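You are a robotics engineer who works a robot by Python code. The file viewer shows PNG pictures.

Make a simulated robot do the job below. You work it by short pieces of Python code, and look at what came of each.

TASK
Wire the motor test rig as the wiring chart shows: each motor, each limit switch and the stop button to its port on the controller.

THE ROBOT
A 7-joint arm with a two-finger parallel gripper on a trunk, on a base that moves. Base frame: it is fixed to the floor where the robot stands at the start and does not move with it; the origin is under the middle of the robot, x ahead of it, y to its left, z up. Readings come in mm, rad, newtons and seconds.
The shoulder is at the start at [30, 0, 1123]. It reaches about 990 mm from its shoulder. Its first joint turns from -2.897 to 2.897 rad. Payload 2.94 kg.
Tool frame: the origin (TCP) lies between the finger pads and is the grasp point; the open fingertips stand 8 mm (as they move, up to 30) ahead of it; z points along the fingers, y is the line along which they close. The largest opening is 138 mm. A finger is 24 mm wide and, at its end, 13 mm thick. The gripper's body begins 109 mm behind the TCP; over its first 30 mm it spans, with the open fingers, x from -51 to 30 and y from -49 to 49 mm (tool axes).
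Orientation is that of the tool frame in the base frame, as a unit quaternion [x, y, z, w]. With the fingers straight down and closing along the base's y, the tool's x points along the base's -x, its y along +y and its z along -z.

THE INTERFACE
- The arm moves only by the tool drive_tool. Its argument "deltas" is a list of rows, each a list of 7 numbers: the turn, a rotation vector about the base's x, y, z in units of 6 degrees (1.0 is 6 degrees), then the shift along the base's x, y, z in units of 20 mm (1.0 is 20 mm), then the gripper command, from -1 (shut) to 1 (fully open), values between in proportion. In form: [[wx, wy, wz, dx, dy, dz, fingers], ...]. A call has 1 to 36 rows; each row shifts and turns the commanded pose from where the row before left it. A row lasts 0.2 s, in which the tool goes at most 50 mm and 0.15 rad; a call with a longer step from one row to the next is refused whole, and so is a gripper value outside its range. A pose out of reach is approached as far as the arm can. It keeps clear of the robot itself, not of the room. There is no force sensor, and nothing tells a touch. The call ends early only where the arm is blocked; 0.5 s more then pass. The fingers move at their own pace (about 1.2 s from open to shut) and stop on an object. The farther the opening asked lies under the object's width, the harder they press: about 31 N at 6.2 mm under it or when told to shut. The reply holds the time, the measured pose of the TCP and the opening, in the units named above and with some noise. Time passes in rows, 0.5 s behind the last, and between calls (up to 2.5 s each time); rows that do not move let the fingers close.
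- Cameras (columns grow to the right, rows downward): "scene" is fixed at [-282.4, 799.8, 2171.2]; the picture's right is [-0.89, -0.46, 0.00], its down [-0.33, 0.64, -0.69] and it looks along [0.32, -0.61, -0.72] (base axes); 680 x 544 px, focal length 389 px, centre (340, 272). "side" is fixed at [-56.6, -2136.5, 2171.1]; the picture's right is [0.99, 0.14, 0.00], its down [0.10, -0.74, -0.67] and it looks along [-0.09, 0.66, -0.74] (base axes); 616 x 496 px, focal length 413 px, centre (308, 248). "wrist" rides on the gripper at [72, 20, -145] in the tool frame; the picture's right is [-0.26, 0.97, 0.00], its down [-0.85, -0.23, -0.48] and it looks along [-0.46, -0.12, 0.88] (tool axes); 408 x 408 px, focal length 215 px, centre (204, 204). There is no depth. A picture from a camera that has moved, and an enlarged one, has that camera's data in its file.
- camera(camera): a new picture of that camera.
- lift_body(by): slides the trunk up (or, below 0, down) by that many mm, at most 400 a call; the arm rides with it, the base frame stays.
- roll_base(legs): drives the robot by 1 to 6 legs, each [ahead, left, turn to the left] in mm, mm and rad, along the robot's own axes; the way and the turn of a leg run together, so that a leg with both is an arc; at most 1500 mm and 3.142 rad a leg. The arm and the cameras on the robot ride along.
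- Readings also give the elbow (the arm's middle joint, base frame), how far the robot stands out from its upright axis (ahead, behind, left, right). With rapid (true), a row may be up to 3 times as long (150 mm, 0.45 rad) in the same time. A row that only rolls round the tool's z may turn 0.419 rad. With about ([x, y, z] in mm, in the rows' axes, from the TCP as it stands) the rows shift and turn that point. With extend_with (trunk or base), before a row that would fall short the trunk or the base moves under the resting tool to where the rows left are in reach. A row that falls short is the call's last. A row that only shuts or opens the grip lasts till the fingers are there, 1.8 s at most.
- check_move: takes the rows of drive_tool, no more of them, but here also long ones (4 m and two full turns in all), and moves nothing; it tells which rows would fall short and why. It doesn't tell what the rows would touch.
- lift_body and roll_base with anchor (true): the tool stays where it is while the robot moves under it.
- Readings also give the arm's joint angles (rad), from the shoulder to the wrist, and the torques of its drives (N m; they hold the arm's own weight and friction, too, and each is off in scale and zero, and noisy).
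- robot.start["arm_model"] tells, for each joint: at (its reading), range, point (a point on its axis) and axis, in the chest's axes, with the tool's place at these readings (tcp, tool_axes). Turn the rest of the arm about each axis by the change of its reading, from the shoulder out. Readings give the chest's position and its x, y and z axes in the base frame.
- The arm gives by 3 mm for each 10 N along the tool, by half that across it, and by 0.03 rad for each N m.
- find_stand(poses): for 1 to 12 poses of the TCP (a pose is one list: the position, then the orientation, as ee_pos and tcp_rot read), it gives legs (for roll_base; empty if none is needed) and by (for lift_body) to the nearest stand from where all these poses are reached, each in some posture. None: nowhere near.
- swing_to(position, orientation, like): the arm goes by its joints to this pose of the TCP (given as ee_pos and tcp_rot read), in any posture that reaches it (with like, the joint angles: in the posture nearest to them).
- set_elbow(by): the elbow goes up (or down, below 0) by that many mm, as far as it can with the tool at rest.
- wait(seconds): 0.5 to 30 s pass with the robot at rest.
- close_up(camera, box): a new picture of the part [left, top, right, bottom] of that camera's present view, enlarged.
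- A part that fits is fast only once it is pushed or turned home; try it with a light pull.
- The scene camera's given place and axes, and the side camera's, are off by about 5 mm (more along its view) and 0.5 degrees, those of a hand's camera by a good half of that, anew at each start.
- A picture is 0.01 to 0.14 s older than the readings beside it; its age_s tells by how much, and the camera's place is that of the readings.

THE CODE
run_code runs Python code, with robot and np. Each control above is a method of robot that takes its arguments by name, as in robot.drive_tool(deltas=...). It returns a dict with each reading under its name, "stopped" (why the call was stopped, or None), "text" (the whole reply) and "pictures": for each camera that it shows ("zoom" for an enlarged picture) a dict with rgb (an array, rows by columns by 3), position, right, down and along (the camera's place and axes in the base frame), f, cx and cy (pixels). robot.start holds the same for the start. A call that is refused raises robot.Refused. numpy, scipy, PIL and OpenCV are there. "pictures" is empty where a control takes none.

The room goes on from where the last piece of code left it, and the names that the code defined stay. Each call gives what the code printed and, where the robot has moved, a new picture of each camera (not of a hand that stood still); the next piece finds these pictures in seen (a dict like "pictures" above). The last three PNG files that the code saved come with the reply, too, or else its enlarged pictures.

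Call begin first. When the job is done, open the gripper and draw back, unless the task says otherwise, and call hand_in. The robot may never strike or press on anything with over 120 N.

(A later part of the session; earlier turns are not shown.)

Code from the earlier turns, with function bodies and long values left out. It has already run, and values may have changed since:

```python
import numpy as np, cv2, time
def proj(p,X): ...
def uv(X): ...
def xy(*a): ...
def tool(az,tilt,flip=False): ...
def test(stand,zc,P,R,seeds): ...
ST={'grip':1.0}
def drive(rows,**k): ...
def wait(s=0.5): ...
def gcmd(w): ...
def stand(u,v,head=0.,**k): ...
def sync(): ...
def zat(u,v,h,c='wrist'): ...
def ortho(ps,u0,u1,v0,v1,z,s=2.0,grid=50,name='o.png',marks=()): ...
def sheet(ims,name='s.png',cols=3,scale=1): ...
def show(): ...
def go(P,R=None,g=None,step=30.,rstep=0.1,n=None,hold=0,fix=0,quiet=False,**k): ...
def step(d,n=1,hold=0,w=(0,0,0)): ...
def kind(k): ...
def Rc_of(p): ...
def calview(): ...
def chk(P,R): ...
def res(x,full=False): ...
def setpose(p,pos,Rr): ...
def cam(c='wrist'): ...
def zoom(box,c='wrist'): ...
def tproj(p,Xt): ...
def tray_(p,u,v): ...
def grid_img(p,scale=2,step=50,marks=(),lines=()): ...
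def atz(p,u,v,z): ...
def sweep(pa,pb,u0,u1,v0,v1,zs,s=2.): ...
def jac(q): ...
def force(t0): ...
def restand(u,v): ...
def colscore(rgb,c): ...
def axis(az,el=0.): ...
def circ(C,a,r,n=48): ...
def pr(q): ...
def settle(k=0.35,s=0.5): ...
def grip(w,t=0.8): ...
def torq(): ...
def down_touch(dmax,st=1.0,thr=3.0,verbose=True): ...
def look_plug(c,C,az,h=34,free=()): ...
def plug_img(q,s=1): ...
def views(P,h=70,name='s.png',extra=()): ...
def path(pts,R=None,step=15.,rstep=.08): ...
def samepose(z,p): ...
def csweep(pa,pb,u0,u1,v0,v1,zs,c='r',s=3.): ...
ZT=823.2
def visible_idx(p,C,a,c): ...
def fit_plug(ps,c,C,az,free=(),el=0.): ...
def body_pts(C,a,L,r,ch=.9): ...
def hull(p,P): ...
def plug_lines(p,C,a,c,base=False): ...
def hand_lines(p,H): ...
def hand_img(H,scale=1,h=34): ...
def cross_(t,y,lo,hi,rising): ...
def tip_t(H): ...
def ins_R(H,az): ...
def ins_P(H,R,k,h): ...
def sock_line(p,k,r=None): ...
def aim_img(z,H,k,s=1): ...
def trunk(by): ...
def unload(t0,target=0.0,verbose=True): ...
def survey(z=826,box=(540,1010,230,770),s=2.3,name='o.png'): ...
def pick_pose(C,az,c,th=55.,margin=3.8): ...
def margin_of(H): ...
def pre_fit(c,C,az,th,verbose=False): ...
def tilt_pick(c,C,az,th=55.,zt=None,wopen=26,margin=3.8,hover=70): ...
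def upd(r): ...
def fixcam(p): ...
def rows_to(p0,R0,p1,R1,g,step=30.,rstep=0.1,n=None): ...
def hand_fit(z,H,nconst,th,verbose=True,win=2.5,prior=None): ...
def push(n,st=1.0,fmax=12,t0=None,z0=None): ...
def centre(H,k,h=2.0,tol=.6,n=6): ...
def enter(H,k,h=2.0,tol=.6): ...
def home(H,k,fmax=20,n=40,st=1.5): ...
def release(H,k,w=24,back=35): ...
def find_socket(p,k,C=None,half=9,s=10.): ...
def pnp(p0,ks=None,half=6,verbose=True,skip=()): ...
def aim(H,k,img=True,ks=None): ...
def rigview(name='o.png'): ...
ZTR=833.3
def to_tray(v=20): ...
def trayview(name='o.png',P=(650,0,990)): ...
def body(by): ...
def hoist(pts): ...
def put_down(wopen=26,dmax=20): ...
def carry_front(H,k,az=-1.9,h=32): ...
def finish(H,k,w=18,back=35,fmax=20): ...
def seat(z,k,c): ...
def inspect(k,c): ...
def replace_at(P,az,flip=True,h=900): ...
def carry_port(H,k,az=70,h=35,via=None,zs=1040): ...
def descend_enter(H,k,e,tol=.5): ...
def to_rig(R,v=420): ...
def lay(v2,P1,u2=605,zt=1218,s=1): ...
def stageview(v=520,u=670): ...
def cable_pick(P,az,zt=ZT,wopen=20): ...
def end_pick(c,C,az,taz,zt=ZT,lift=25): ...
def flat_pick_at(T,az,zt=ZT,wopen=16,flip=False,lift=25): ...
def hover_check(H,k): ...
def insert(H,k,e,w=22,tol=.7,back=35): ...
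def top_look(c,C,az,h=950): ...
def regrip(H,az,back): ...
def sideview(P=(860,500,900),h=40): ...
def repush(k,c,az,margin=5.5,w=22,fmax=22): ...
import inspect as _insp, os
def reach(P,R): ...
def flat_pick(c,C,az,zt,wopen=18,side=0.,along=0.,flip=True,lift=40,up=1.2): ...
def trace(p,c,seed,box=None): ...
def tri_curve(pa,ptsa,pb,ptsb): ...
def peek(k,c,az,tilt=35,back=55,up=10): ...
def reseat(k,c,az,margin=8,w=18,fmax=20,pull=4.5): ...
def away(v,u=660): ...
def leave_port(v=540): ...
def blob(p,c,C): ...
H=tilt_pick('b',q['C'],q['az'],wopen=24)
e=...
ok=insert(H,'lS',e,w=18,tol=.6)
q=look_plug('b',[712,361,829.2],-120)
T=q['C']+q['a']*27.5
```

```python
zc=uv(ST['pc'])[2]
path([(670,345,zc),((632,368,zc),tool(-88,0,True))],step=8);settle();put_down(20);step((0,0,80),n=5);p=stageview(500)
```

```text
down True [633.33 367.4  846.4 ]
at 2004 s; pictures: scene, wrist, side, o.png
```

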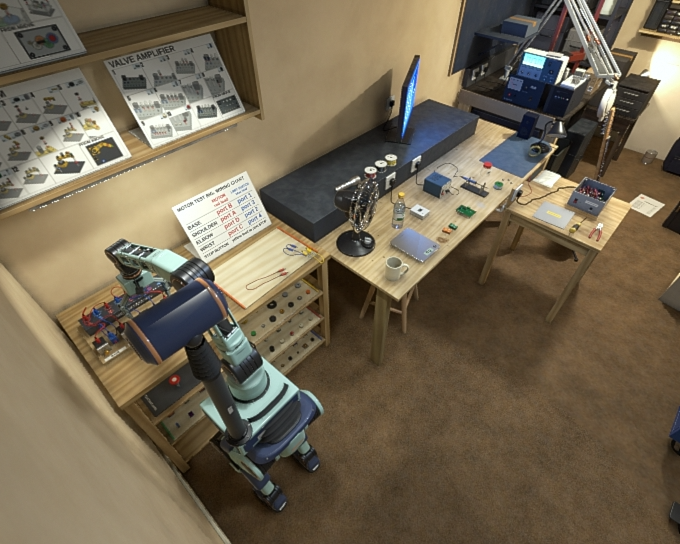

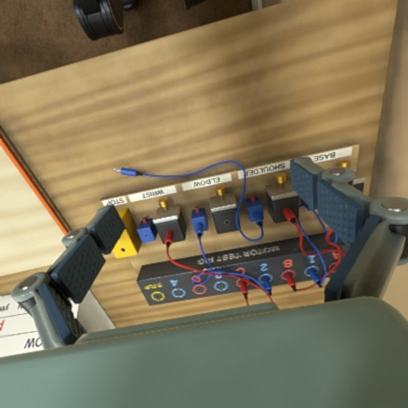

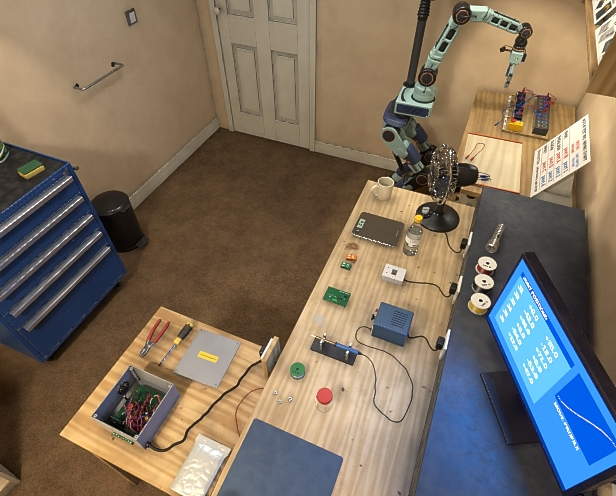

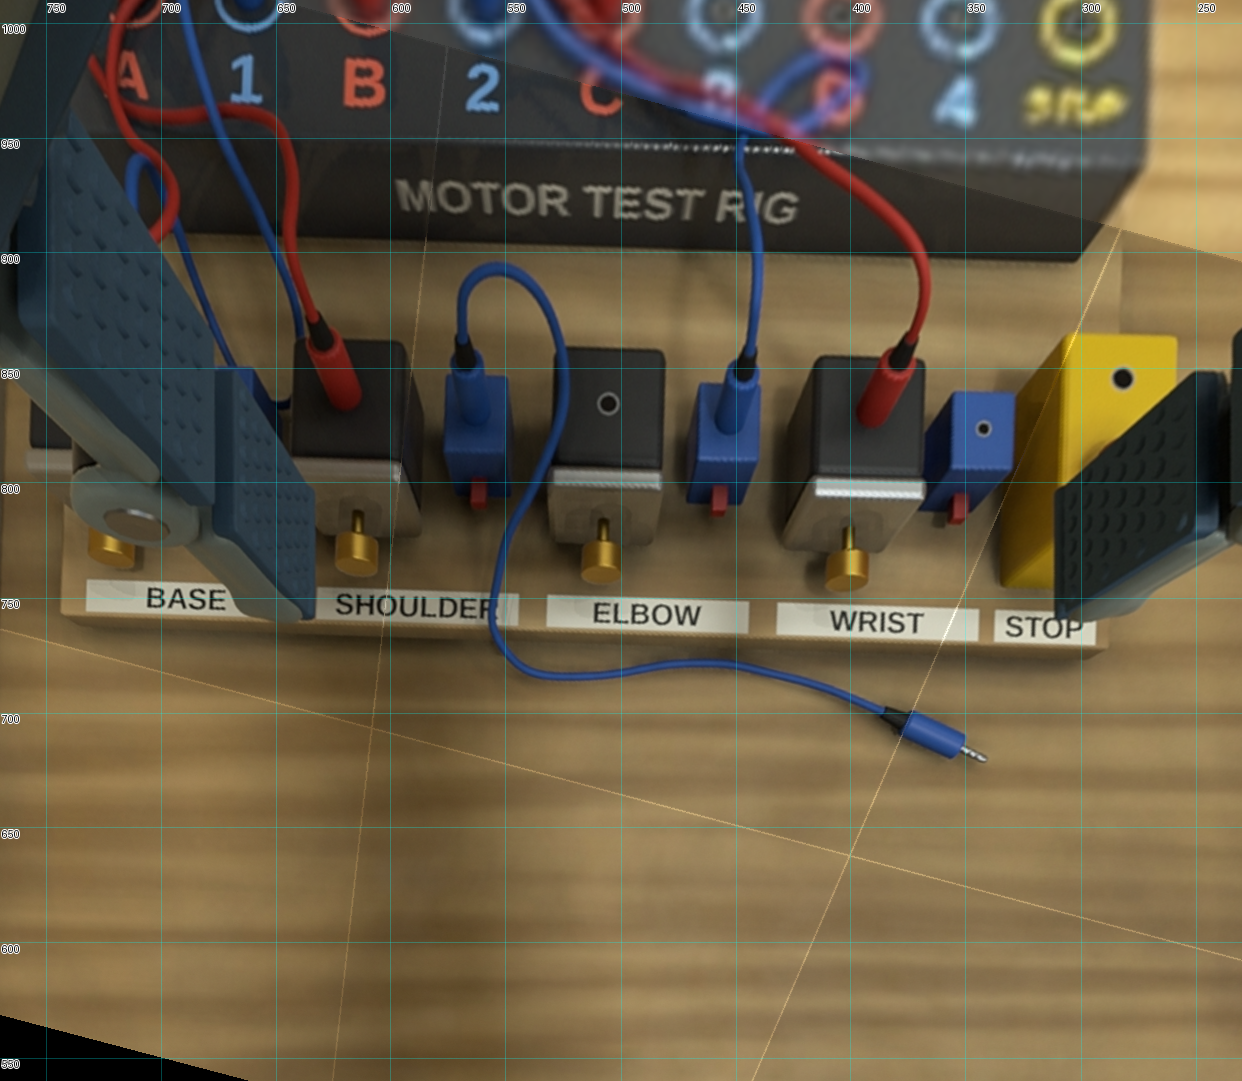

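```python
go((690,380,1000),tool(30,0),g=gcmd(30),quiet=True)
ok=flat_pick('b',(690,364),-115,ZT,wopen=18,side=-.5,along=0,flip=True,lift=15);print(ok);os.replace('s.png','s0.png')
if ok:
    zc=uv(ST['pc'])[2];path([(665,372,zc),((632,392,zc),tool(-88,0,True)),(632,392,856)],step=8);settle();print(ST['r']['gripper_width']);put_down(22);step((0,0,80),n=5);p=stageview(500)
```

```text
{'u': 689.66, 'v': 366.18, 'z': 829.2, 'az': -115.57, 'el': 0.0, 'L': 26.0, 'r': 5.8, 'rms': 0.33}
 touch True z 849.4 -> 849.5 (plan 847.5) [ 1.95 -1.53 -5.17]
 width 11.7 11.7
True
11.7
 down True [631.86 390.28 848.1 ]
at 2043 s; pictures: scene, wrist, side, s0.png, o.png
```

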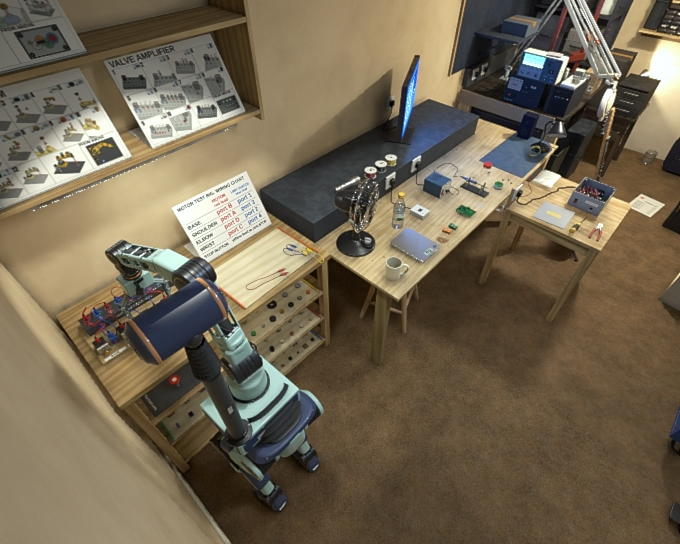

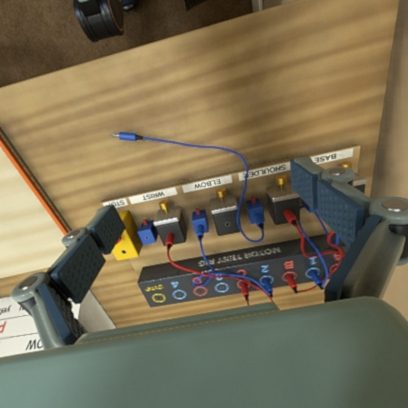

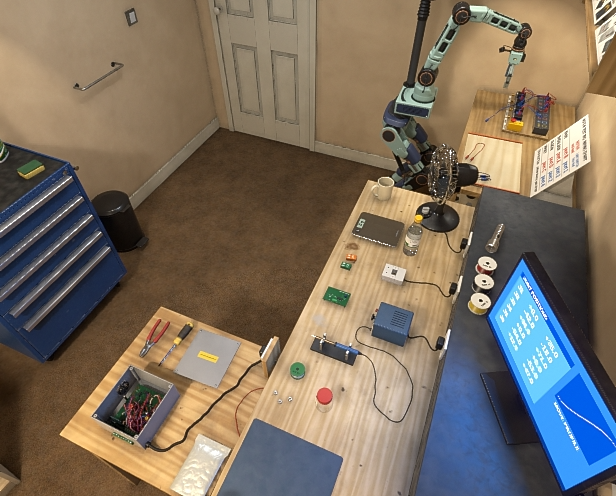

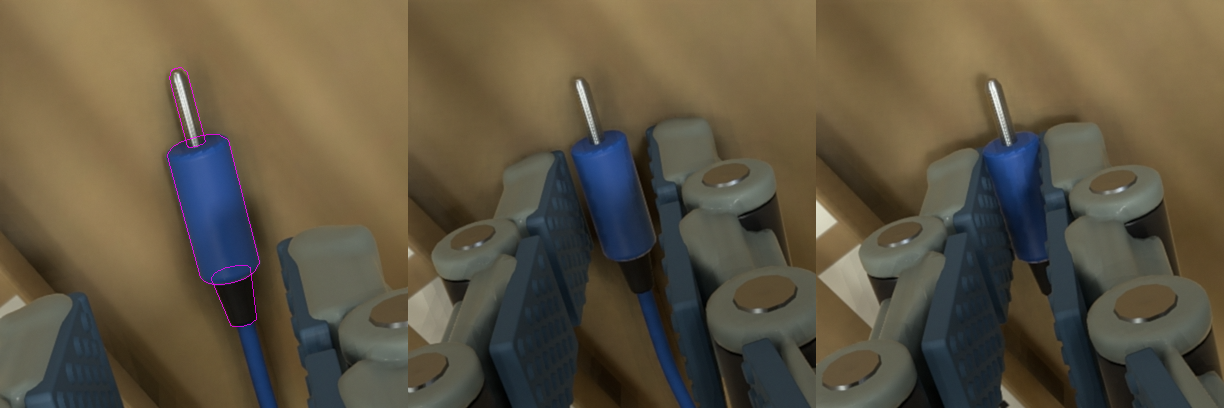

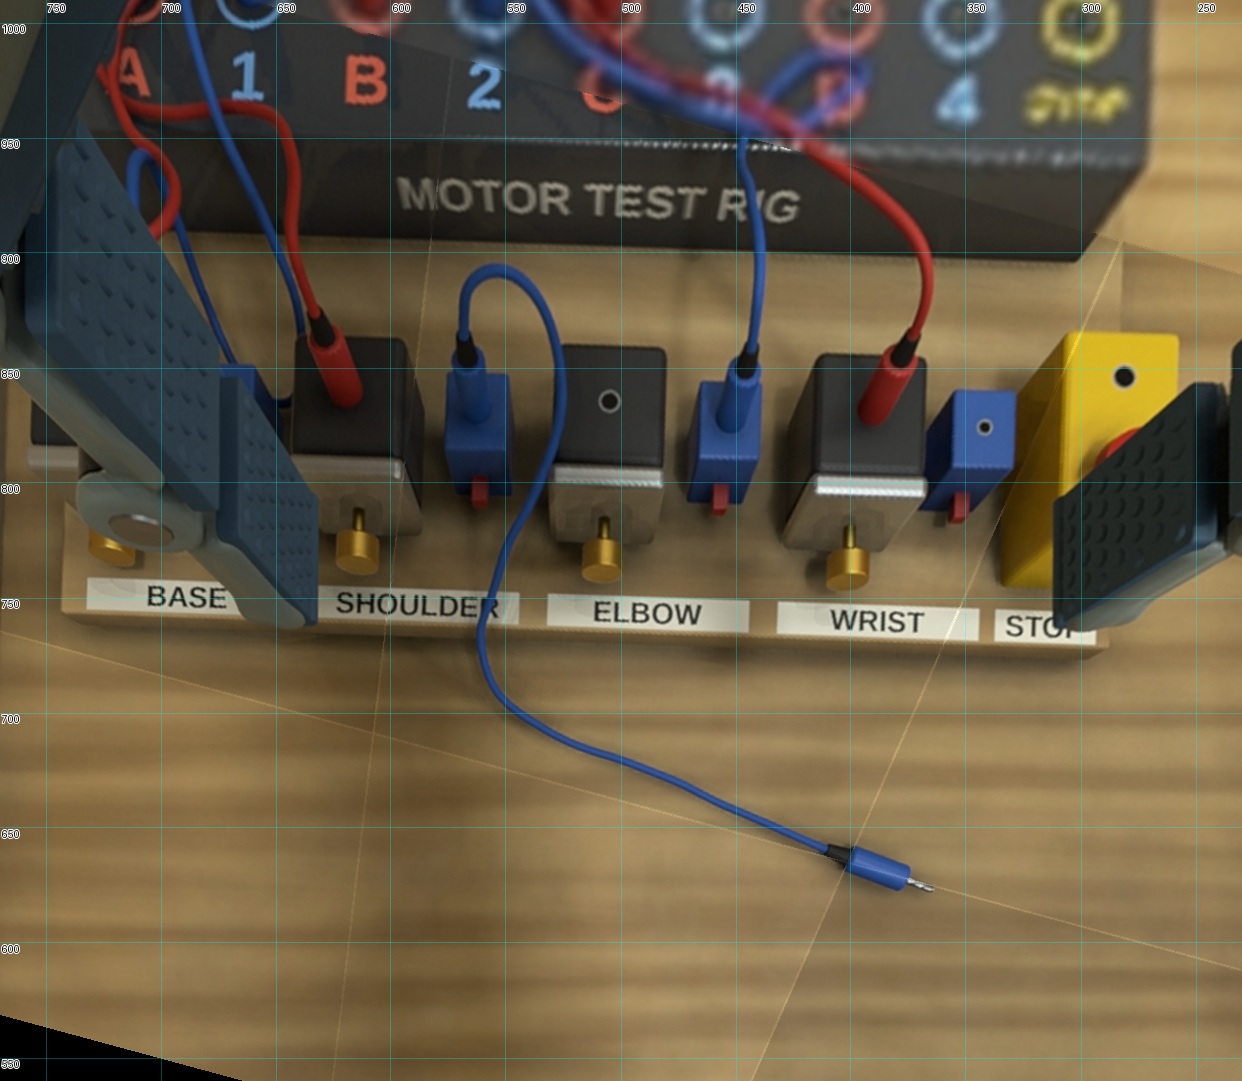

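```python
go((635,400,1010),tool(40,0),g=gcmd(60),quiet=True)
q=top_look('b',(632,388),-112)
P,R=pick_pose(q['C'],q['az'],'b');print(chk(P+[0,0,70],R)['text'][:300])
H=tilt_pick('b',q['C'],q['az'],wopen=24,margin=4.5);show()
```

```text
{'u': 631.88, 'v': 389.59, 'z': 829.2, 'az': -110.82, 'el': 0.0, 'L': 26.0, 'r': 5.8, 'rms': 0.29}
every row is in reach
 hover: daz 0.5 shift [0.49 1.56 0.  ] rms 0.75
 down: hit True z 847.7 (plan 847.2) along -0.4 side -0.5 pitch -0.9
 width 11.5 n by touch -17.7 by pose -19.0
 hand C [-5.36  0.   25.79] pitch -0.7 res [ 0.01 -0.08  0.08] edge [12.5  3.4  3.1] wt [1.   0.85 0.77]
 margin 4.4
t 2061.7 uv [638.72 405.73 878.64] tilt 55.1 az -110.8 w 11.5 q [-0.25  0.73  0.15  1.68 -0.72  1.56 -0.46] elb [ 483.08  495.46 1268.  ] chest [ 199.52  425.33 1021.9 ]
at 2062 s; pictures: scene, wrist, side, s.png
```

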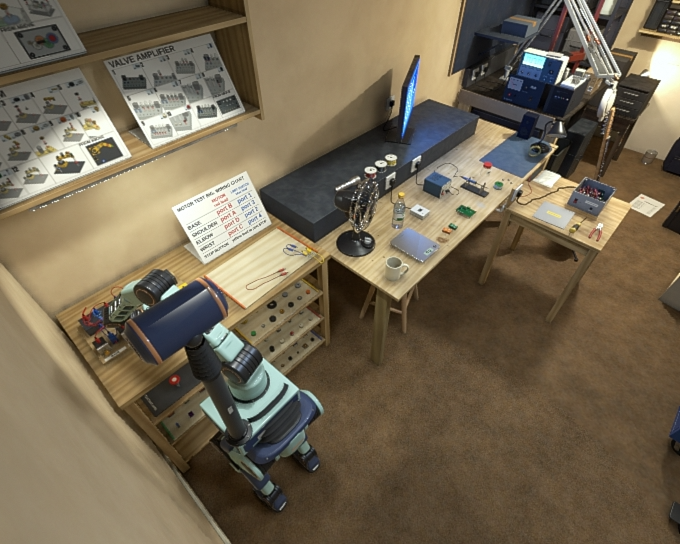

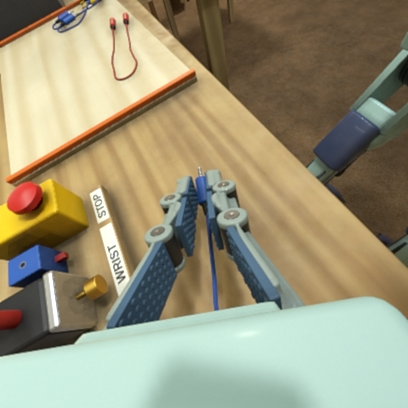

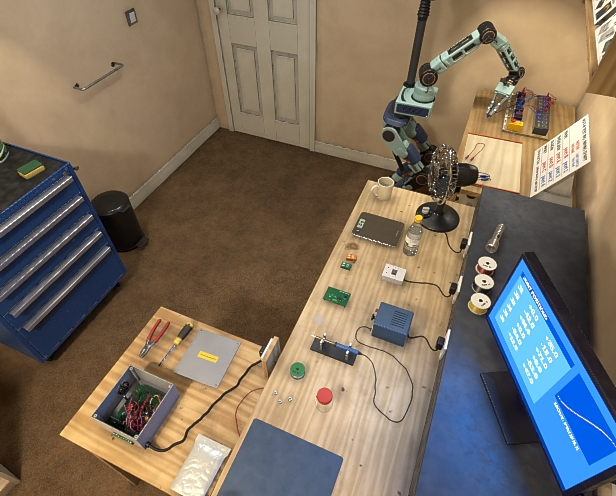

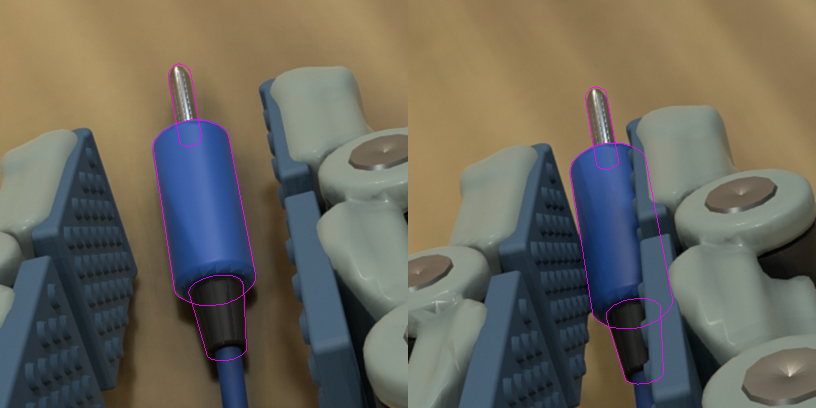

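```python
R=ins_R(H,70);T=ins_P(H,R,'3',45)
go((660,440,1010),step=15,quiet=True)
Rm=ins_R(H,0);print(chk((740,510,1100),Rm)['text'][:200])
go((740,510,1100),Rm,step=15,rstep=.08,quiet=True)
path([((850,530,1110),R),(T[0]-10,T[1]+30,1050),T+[0,5,25],T],step=12)
e=hover_check(H,'3')
```

```text
every row is in reach
t 2077.7 uv [929.51 447.89 976.08] tilt 34.2 az 70.0 w 11.7 q [ 0.24  0.92  0.13  0.79  0.49  1.35 -1.48] elb [ 527.08  361.02 1214.  ] chest [ 199.52  425.33 1021.9 ]
 tip-socket [-1.9  -0.93 46.81] lean [-0.1 -0.1] n 3 rms 0.03
 hand C [-5.36  0.   25.79] pitch 0.4 res [-0.02  0.11 -0.09] edge [ 7.8 10.4  4.3] wt [1 1 1]
at 2078 s; pictures: scene, wrist, side, s.png
```

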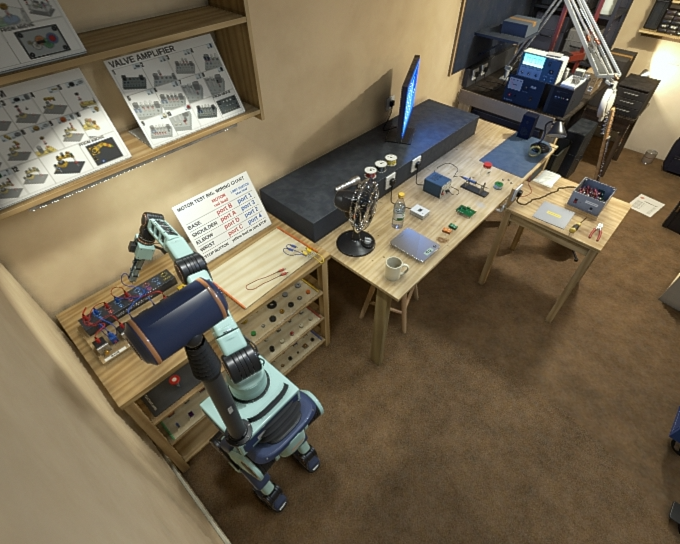

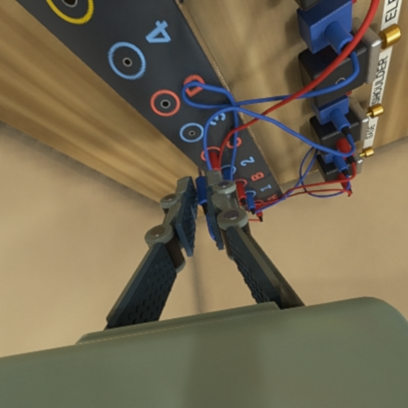

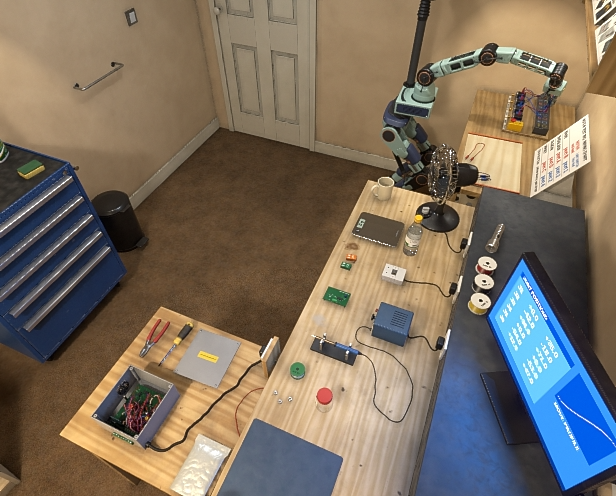

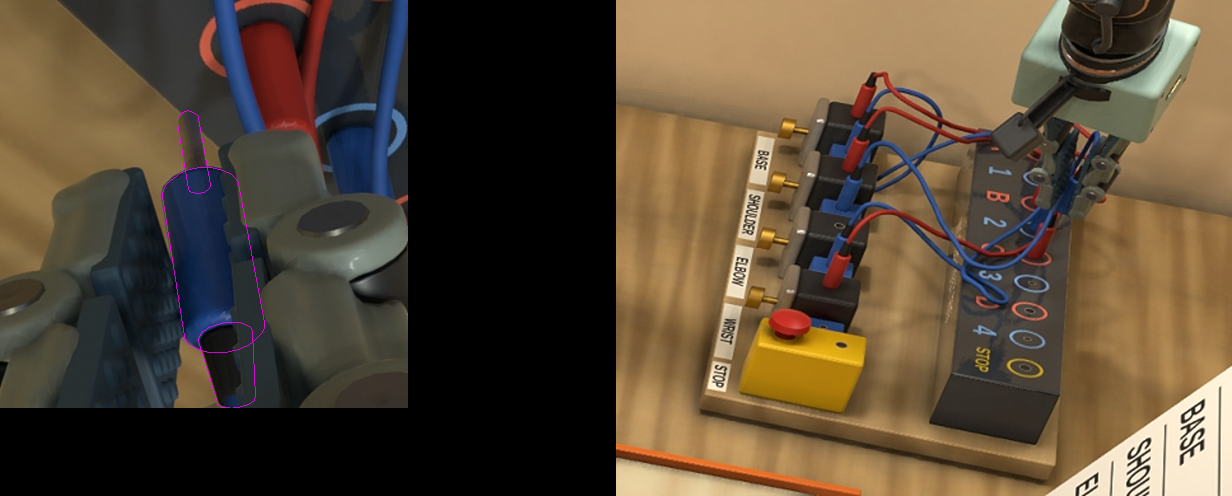

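```python
step(-e+[6,-4,14],n=6);wait(1.);e,a,z=aim(H,'3');p=cam();sheet([zat(205,150,60),sideview((900,466,900),25)])
```

```text
tip-socket [ 6.82 -3.63 13.46] lean [-0. -0.] n 3 rms 0.02
at 2080 s; pictures: scene, wrist, side, s.png
```

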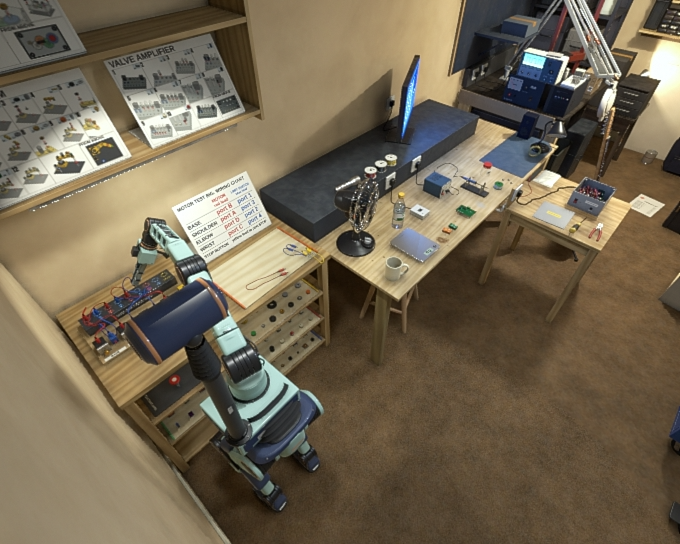

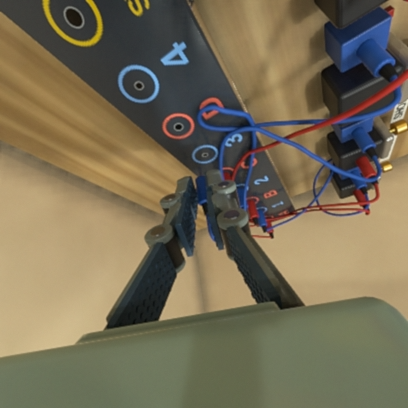

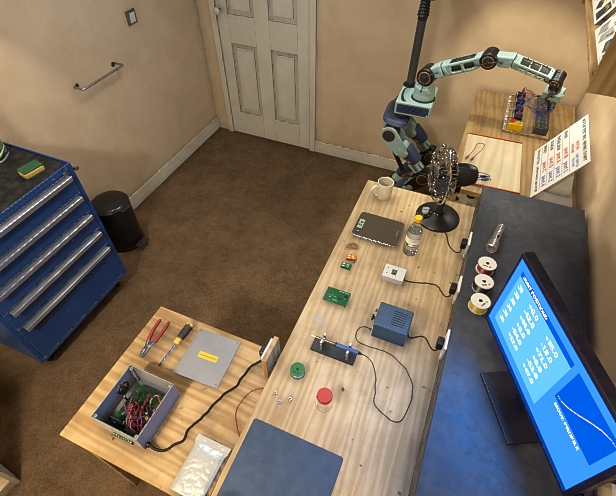

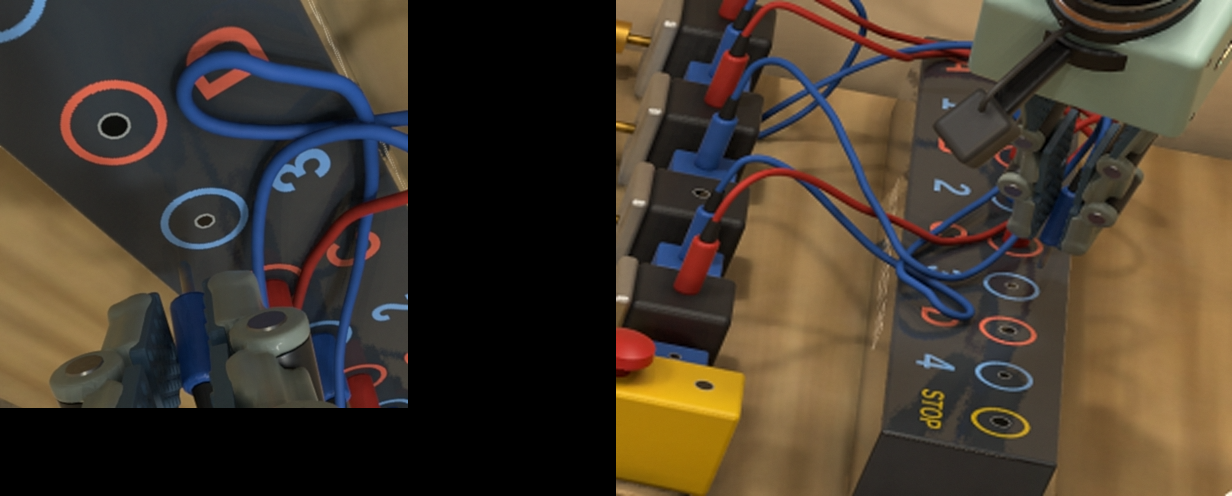

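```python
step([0,0,2.5-e[2]],n=3);wait(.6);e,a,z=aim(H,'3');t0=torq()
step([-20-e[0],-e[1]+2,2-e[2]],n=6);wait(.6);print(force(t0));i0=zat(205,150,60)
step([20,-2,1],n=4);wait(.8);e,a,z=aim(H,'3');sheet([i0,zat(205,150,60),aim_img(z,H,'3')])
```

```text
tip-socket [ 6.26 -4.18  2.61] lean [ 0.2 -0.2] n 5 rms 0.06
[ 0.91  0.52 -2.06]
 tip-socket [-0.6   0.58  2.09] lean [-0.  -0.2] n 4 rms 0.06
at 2086 s; pictures: scene, wrist, side, s.png
```

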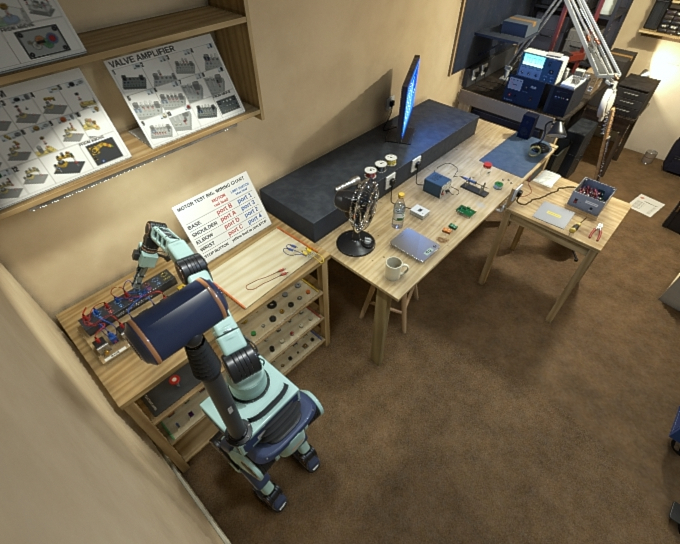

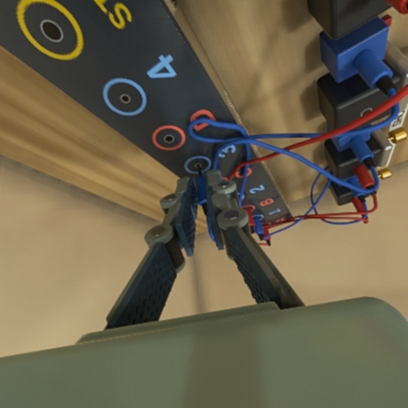

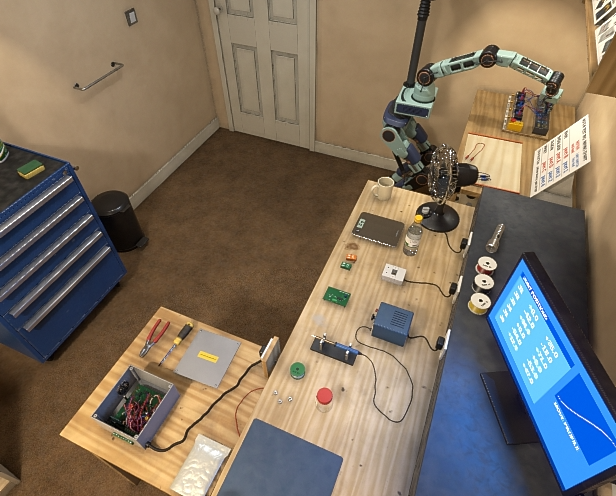

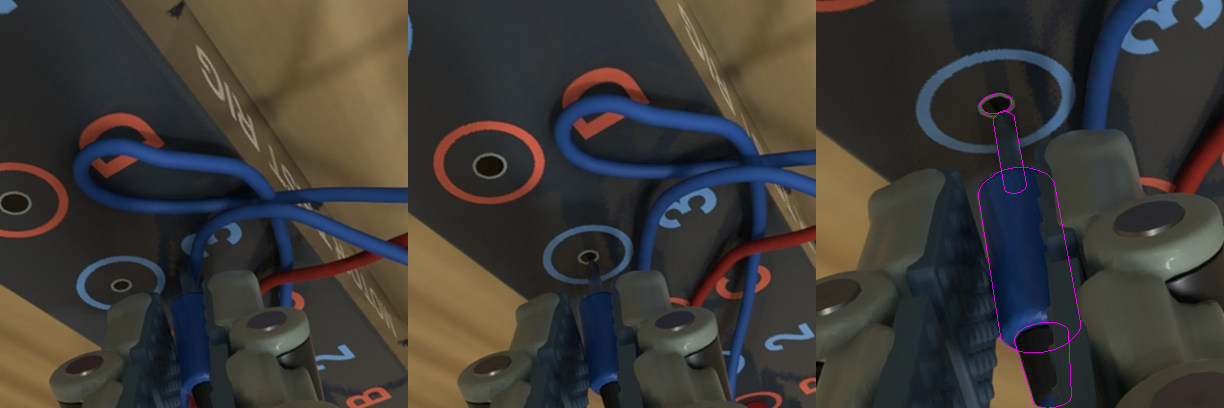

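```python
e=enter(H,'3',tol=.55);os.replace('s.png','s0.png')
if e[2]<-1.8:
    ok=finish(H,'3',w=19,back=45);print(ok)
```

```text
tip-socket [-0.6   0.58  2.09] lean [-0.  -0.2] n 4 rms 0.06
 tip-socket [ 0.11 -0.78  2.06] lean [-0.1 -0.2] n 4 rms 0.04
 tip-socket [ 0.1  -0.78  2.07] lean [-0.1 -0.2] n 4 rms 0.04
 tip-socket [0.15 0.57 2.12] lean [-0.  -0.2] n 4 rms 0.07
 tip-socket [0.16 0.58 2.08] lean [-0.  -0.2] n 4 rms 0.06
 tip-socket [0.17 0.57 2.11] lean [-0.  -0.2] n 4 rms 0.06
  down/force 2.4/-0.1 2.0/0.1 3.1/0.9 3.1/1.2 4.5/1.5 5.0/2.5 6.3/3.7 6.7/4.2 6.8/4.4 F [ 1.71 -0.69 -4.39]
 tip-socket [-0.39 -0.94 -3.9 ] lean [0.1 0.1] n 4 rms 0.02
  down/force 7.3/2.8 7.7/4.0 8.3/5.6 8.9/6.9 9.3/8.1 9.9/9.6 10.8/11.8 14.7/9.0 14.6/9.9 14.7/13.0 14.8/14.5 14.9/17.3 15.0/18.5 15.0/21.6 F [  3.41   1.73 -21.58]
 tip-socket [ -0.01  -0.97 -13.06] lean [1.  0.8] n 4 rms 0.02
  F [0.82 1.06 3.94] meas [929.92 447.47 916.78]
 tip-socket [ -0.28  -1.32 -12.86] lean [-0.  -0.4] n 4 rms 0.02
 seat gap (edge strength) 3 [(0.12, 5.7), (0.84, 10.0)] n 4 rms 0.02
True
at 2123 s; pictures: scene, wrist, side, s0.png, s.png
```

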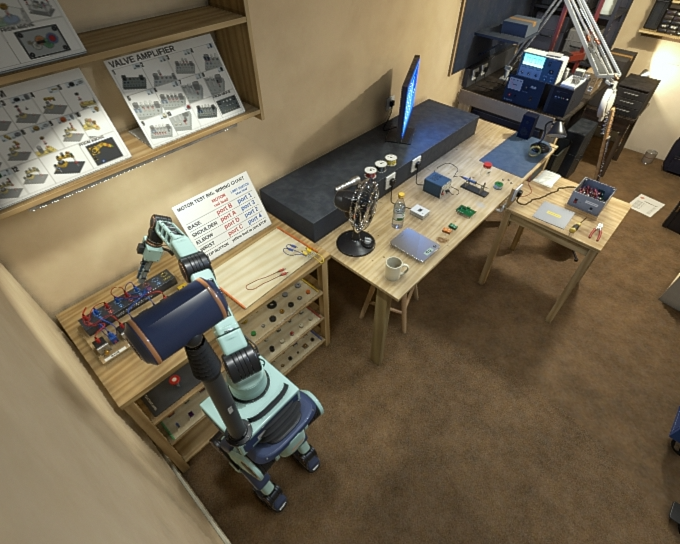

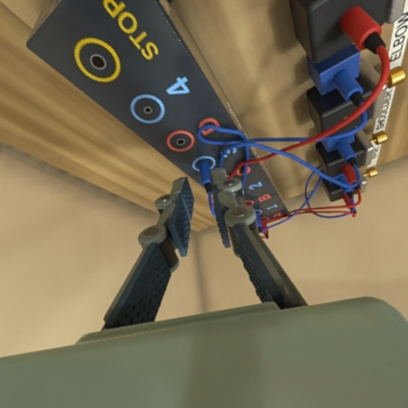

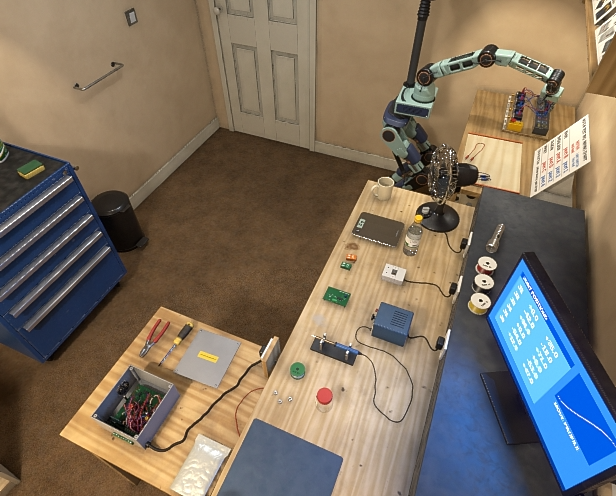

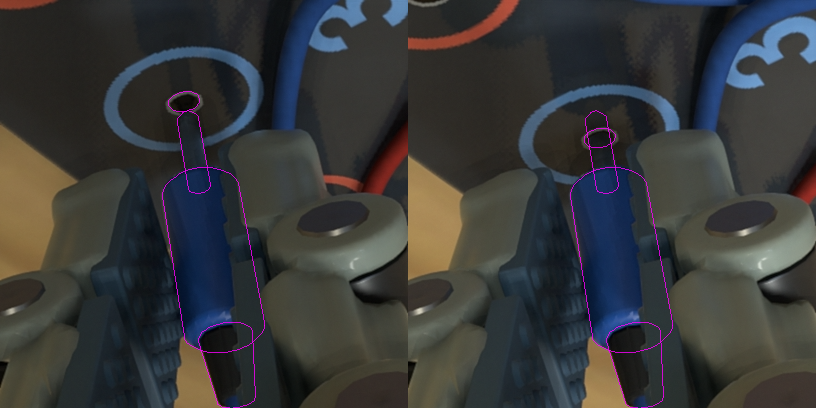

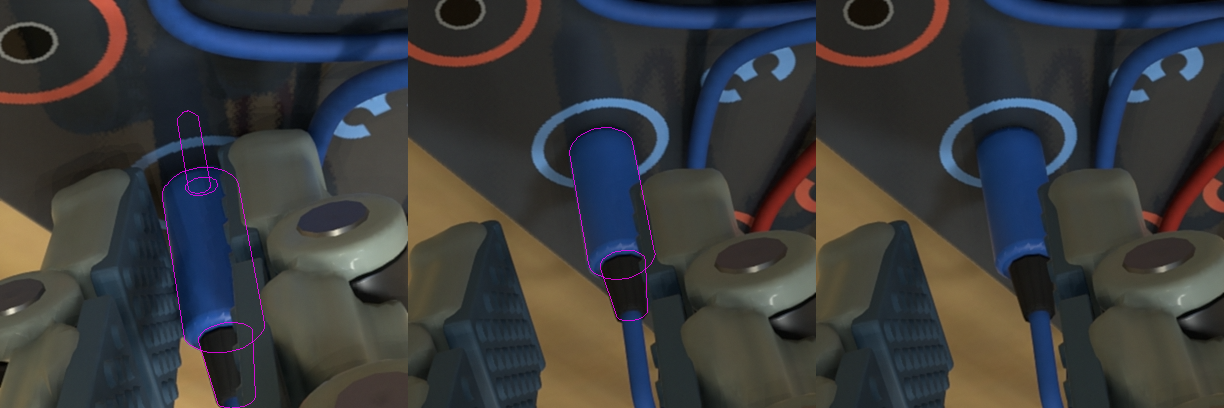

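```python
p=leave_port(480);os.replace('o.png','o0.png');sheet([sideview((860,480,900),35)],'s0.png')
to_tray(20)
ok=flat_pick('r',(591,-59),-105,ZTR,wopen=18,side=1.0,flip=False);print(ok)
```

```text
stand drift [ 0.44 -1.85  1.4 ]
t 2139.0 uv [ 636.46    8.21 1059.3 ] tilt 0.2 az 141.4 w 138.0 q [-0.21  0.07 -0.22  1.73  0.02  1.34 -0.01] elb [ 288.31   14.81 1380.3 ] chest [ 199.14   10.99 1021.8 ]
{'u': 590.89, 'v': -58.63, 'z': 839.3, 'az': -108.1, 'el': 0.0, 'L': 26.0, 'r': 5.8, 'rms': 0.19}
 touch True z 858.2 -> 858.2 (plan 857.6) [ 1.57 -1.74 -5.69]
 width 12.1 12.1
True
at 2158 s; pictures: scene, wrist, side, o0.png, s0.png, s.png
```

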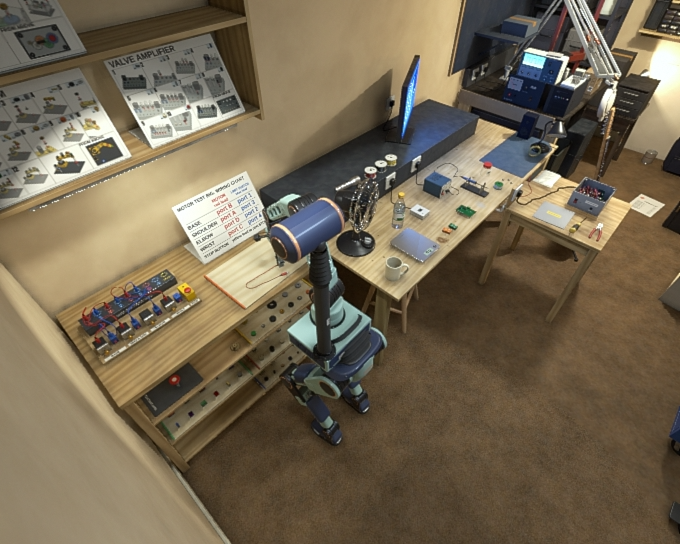

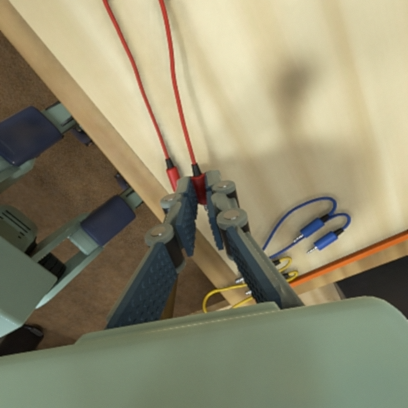

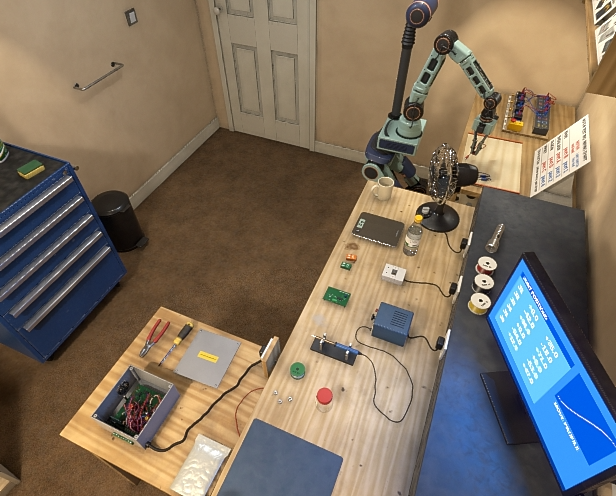

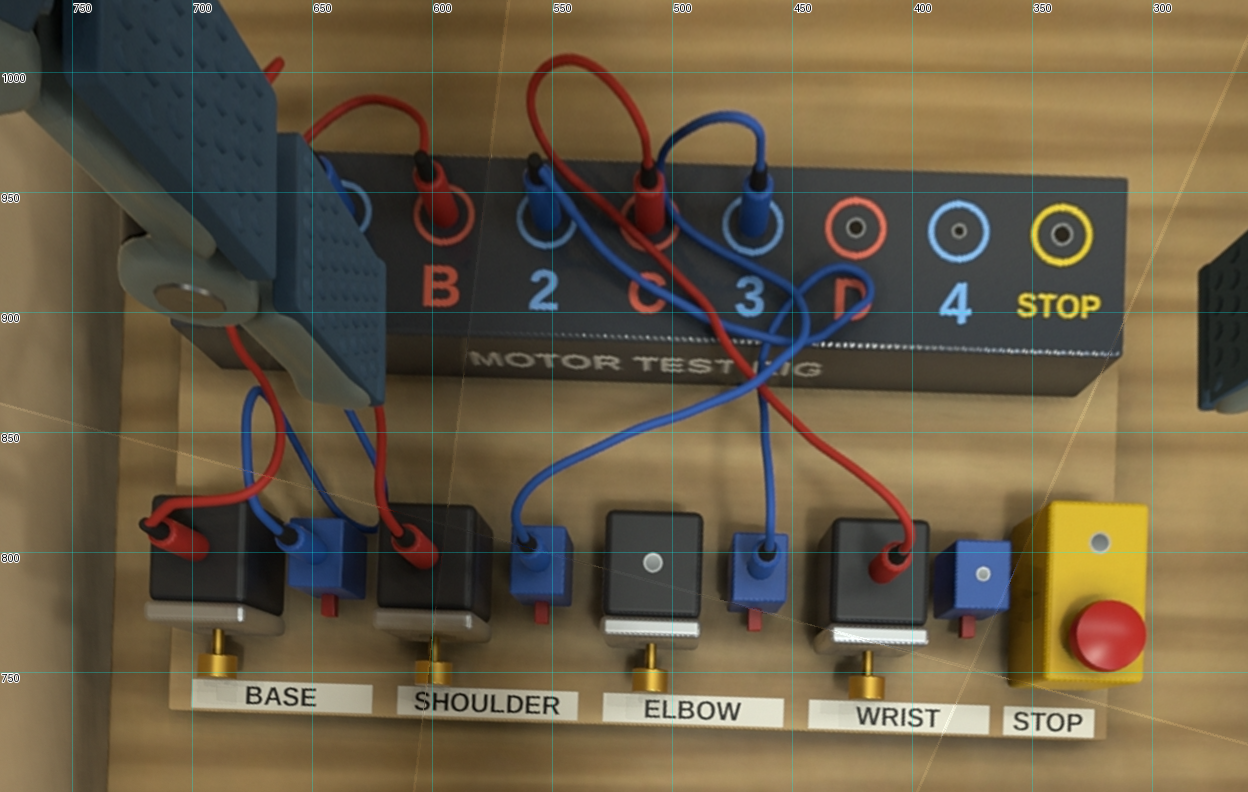

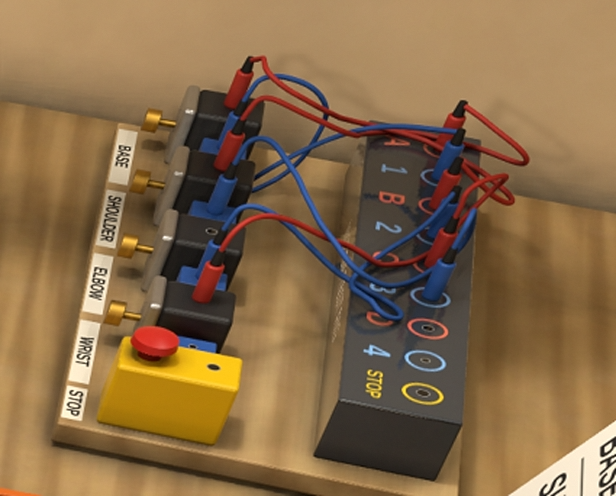

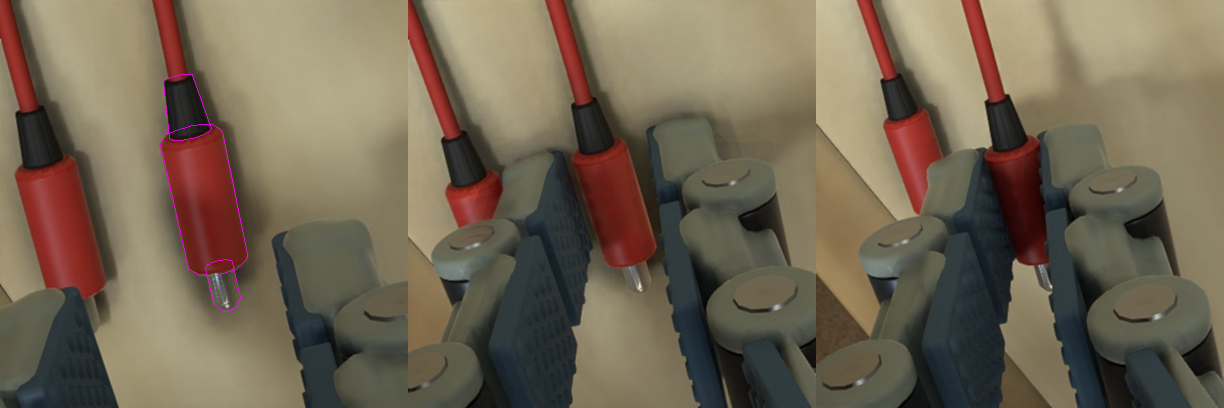

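```python
hoist([(620,-50,960),(660,-30,1170)]);os.replace('s.png','s0.png')
go((625,-10,1290),tool(-10,0),step=15,rstep=.08,quiet=True)
to_rig(tool(90,0));lay(420,(630,690),u2=610);p=stageview()
```

```text
t 2168.5 uv [ 660.06  -31.79 1290.2 ] tilt 0.0 az 0.0 w 11.5 q [-0.2   0.18 -0.36  1.25  0.06  1.73  1.74] elb [ 324.77   15.44 1472.2 ] chest [ 198.92   11.45 1122.9 ]
stand drift [0. 0. 0.]
t 2185.6 uv [ 615.29  434.04 1290.1 ] tilt 0.3 az 51.8 w 11.8 q [-0.14  0.02 -0.14  1.42  0.01  1.7  -1.58] elb [ 270.68  438.2  1481.1 ] chest [ 199.19  434.4  1123.  ]
 down True [630.41 689.31 848.3 ]
at 2224 s; pictures: scene, wrist, side, s0.png, o.png
```

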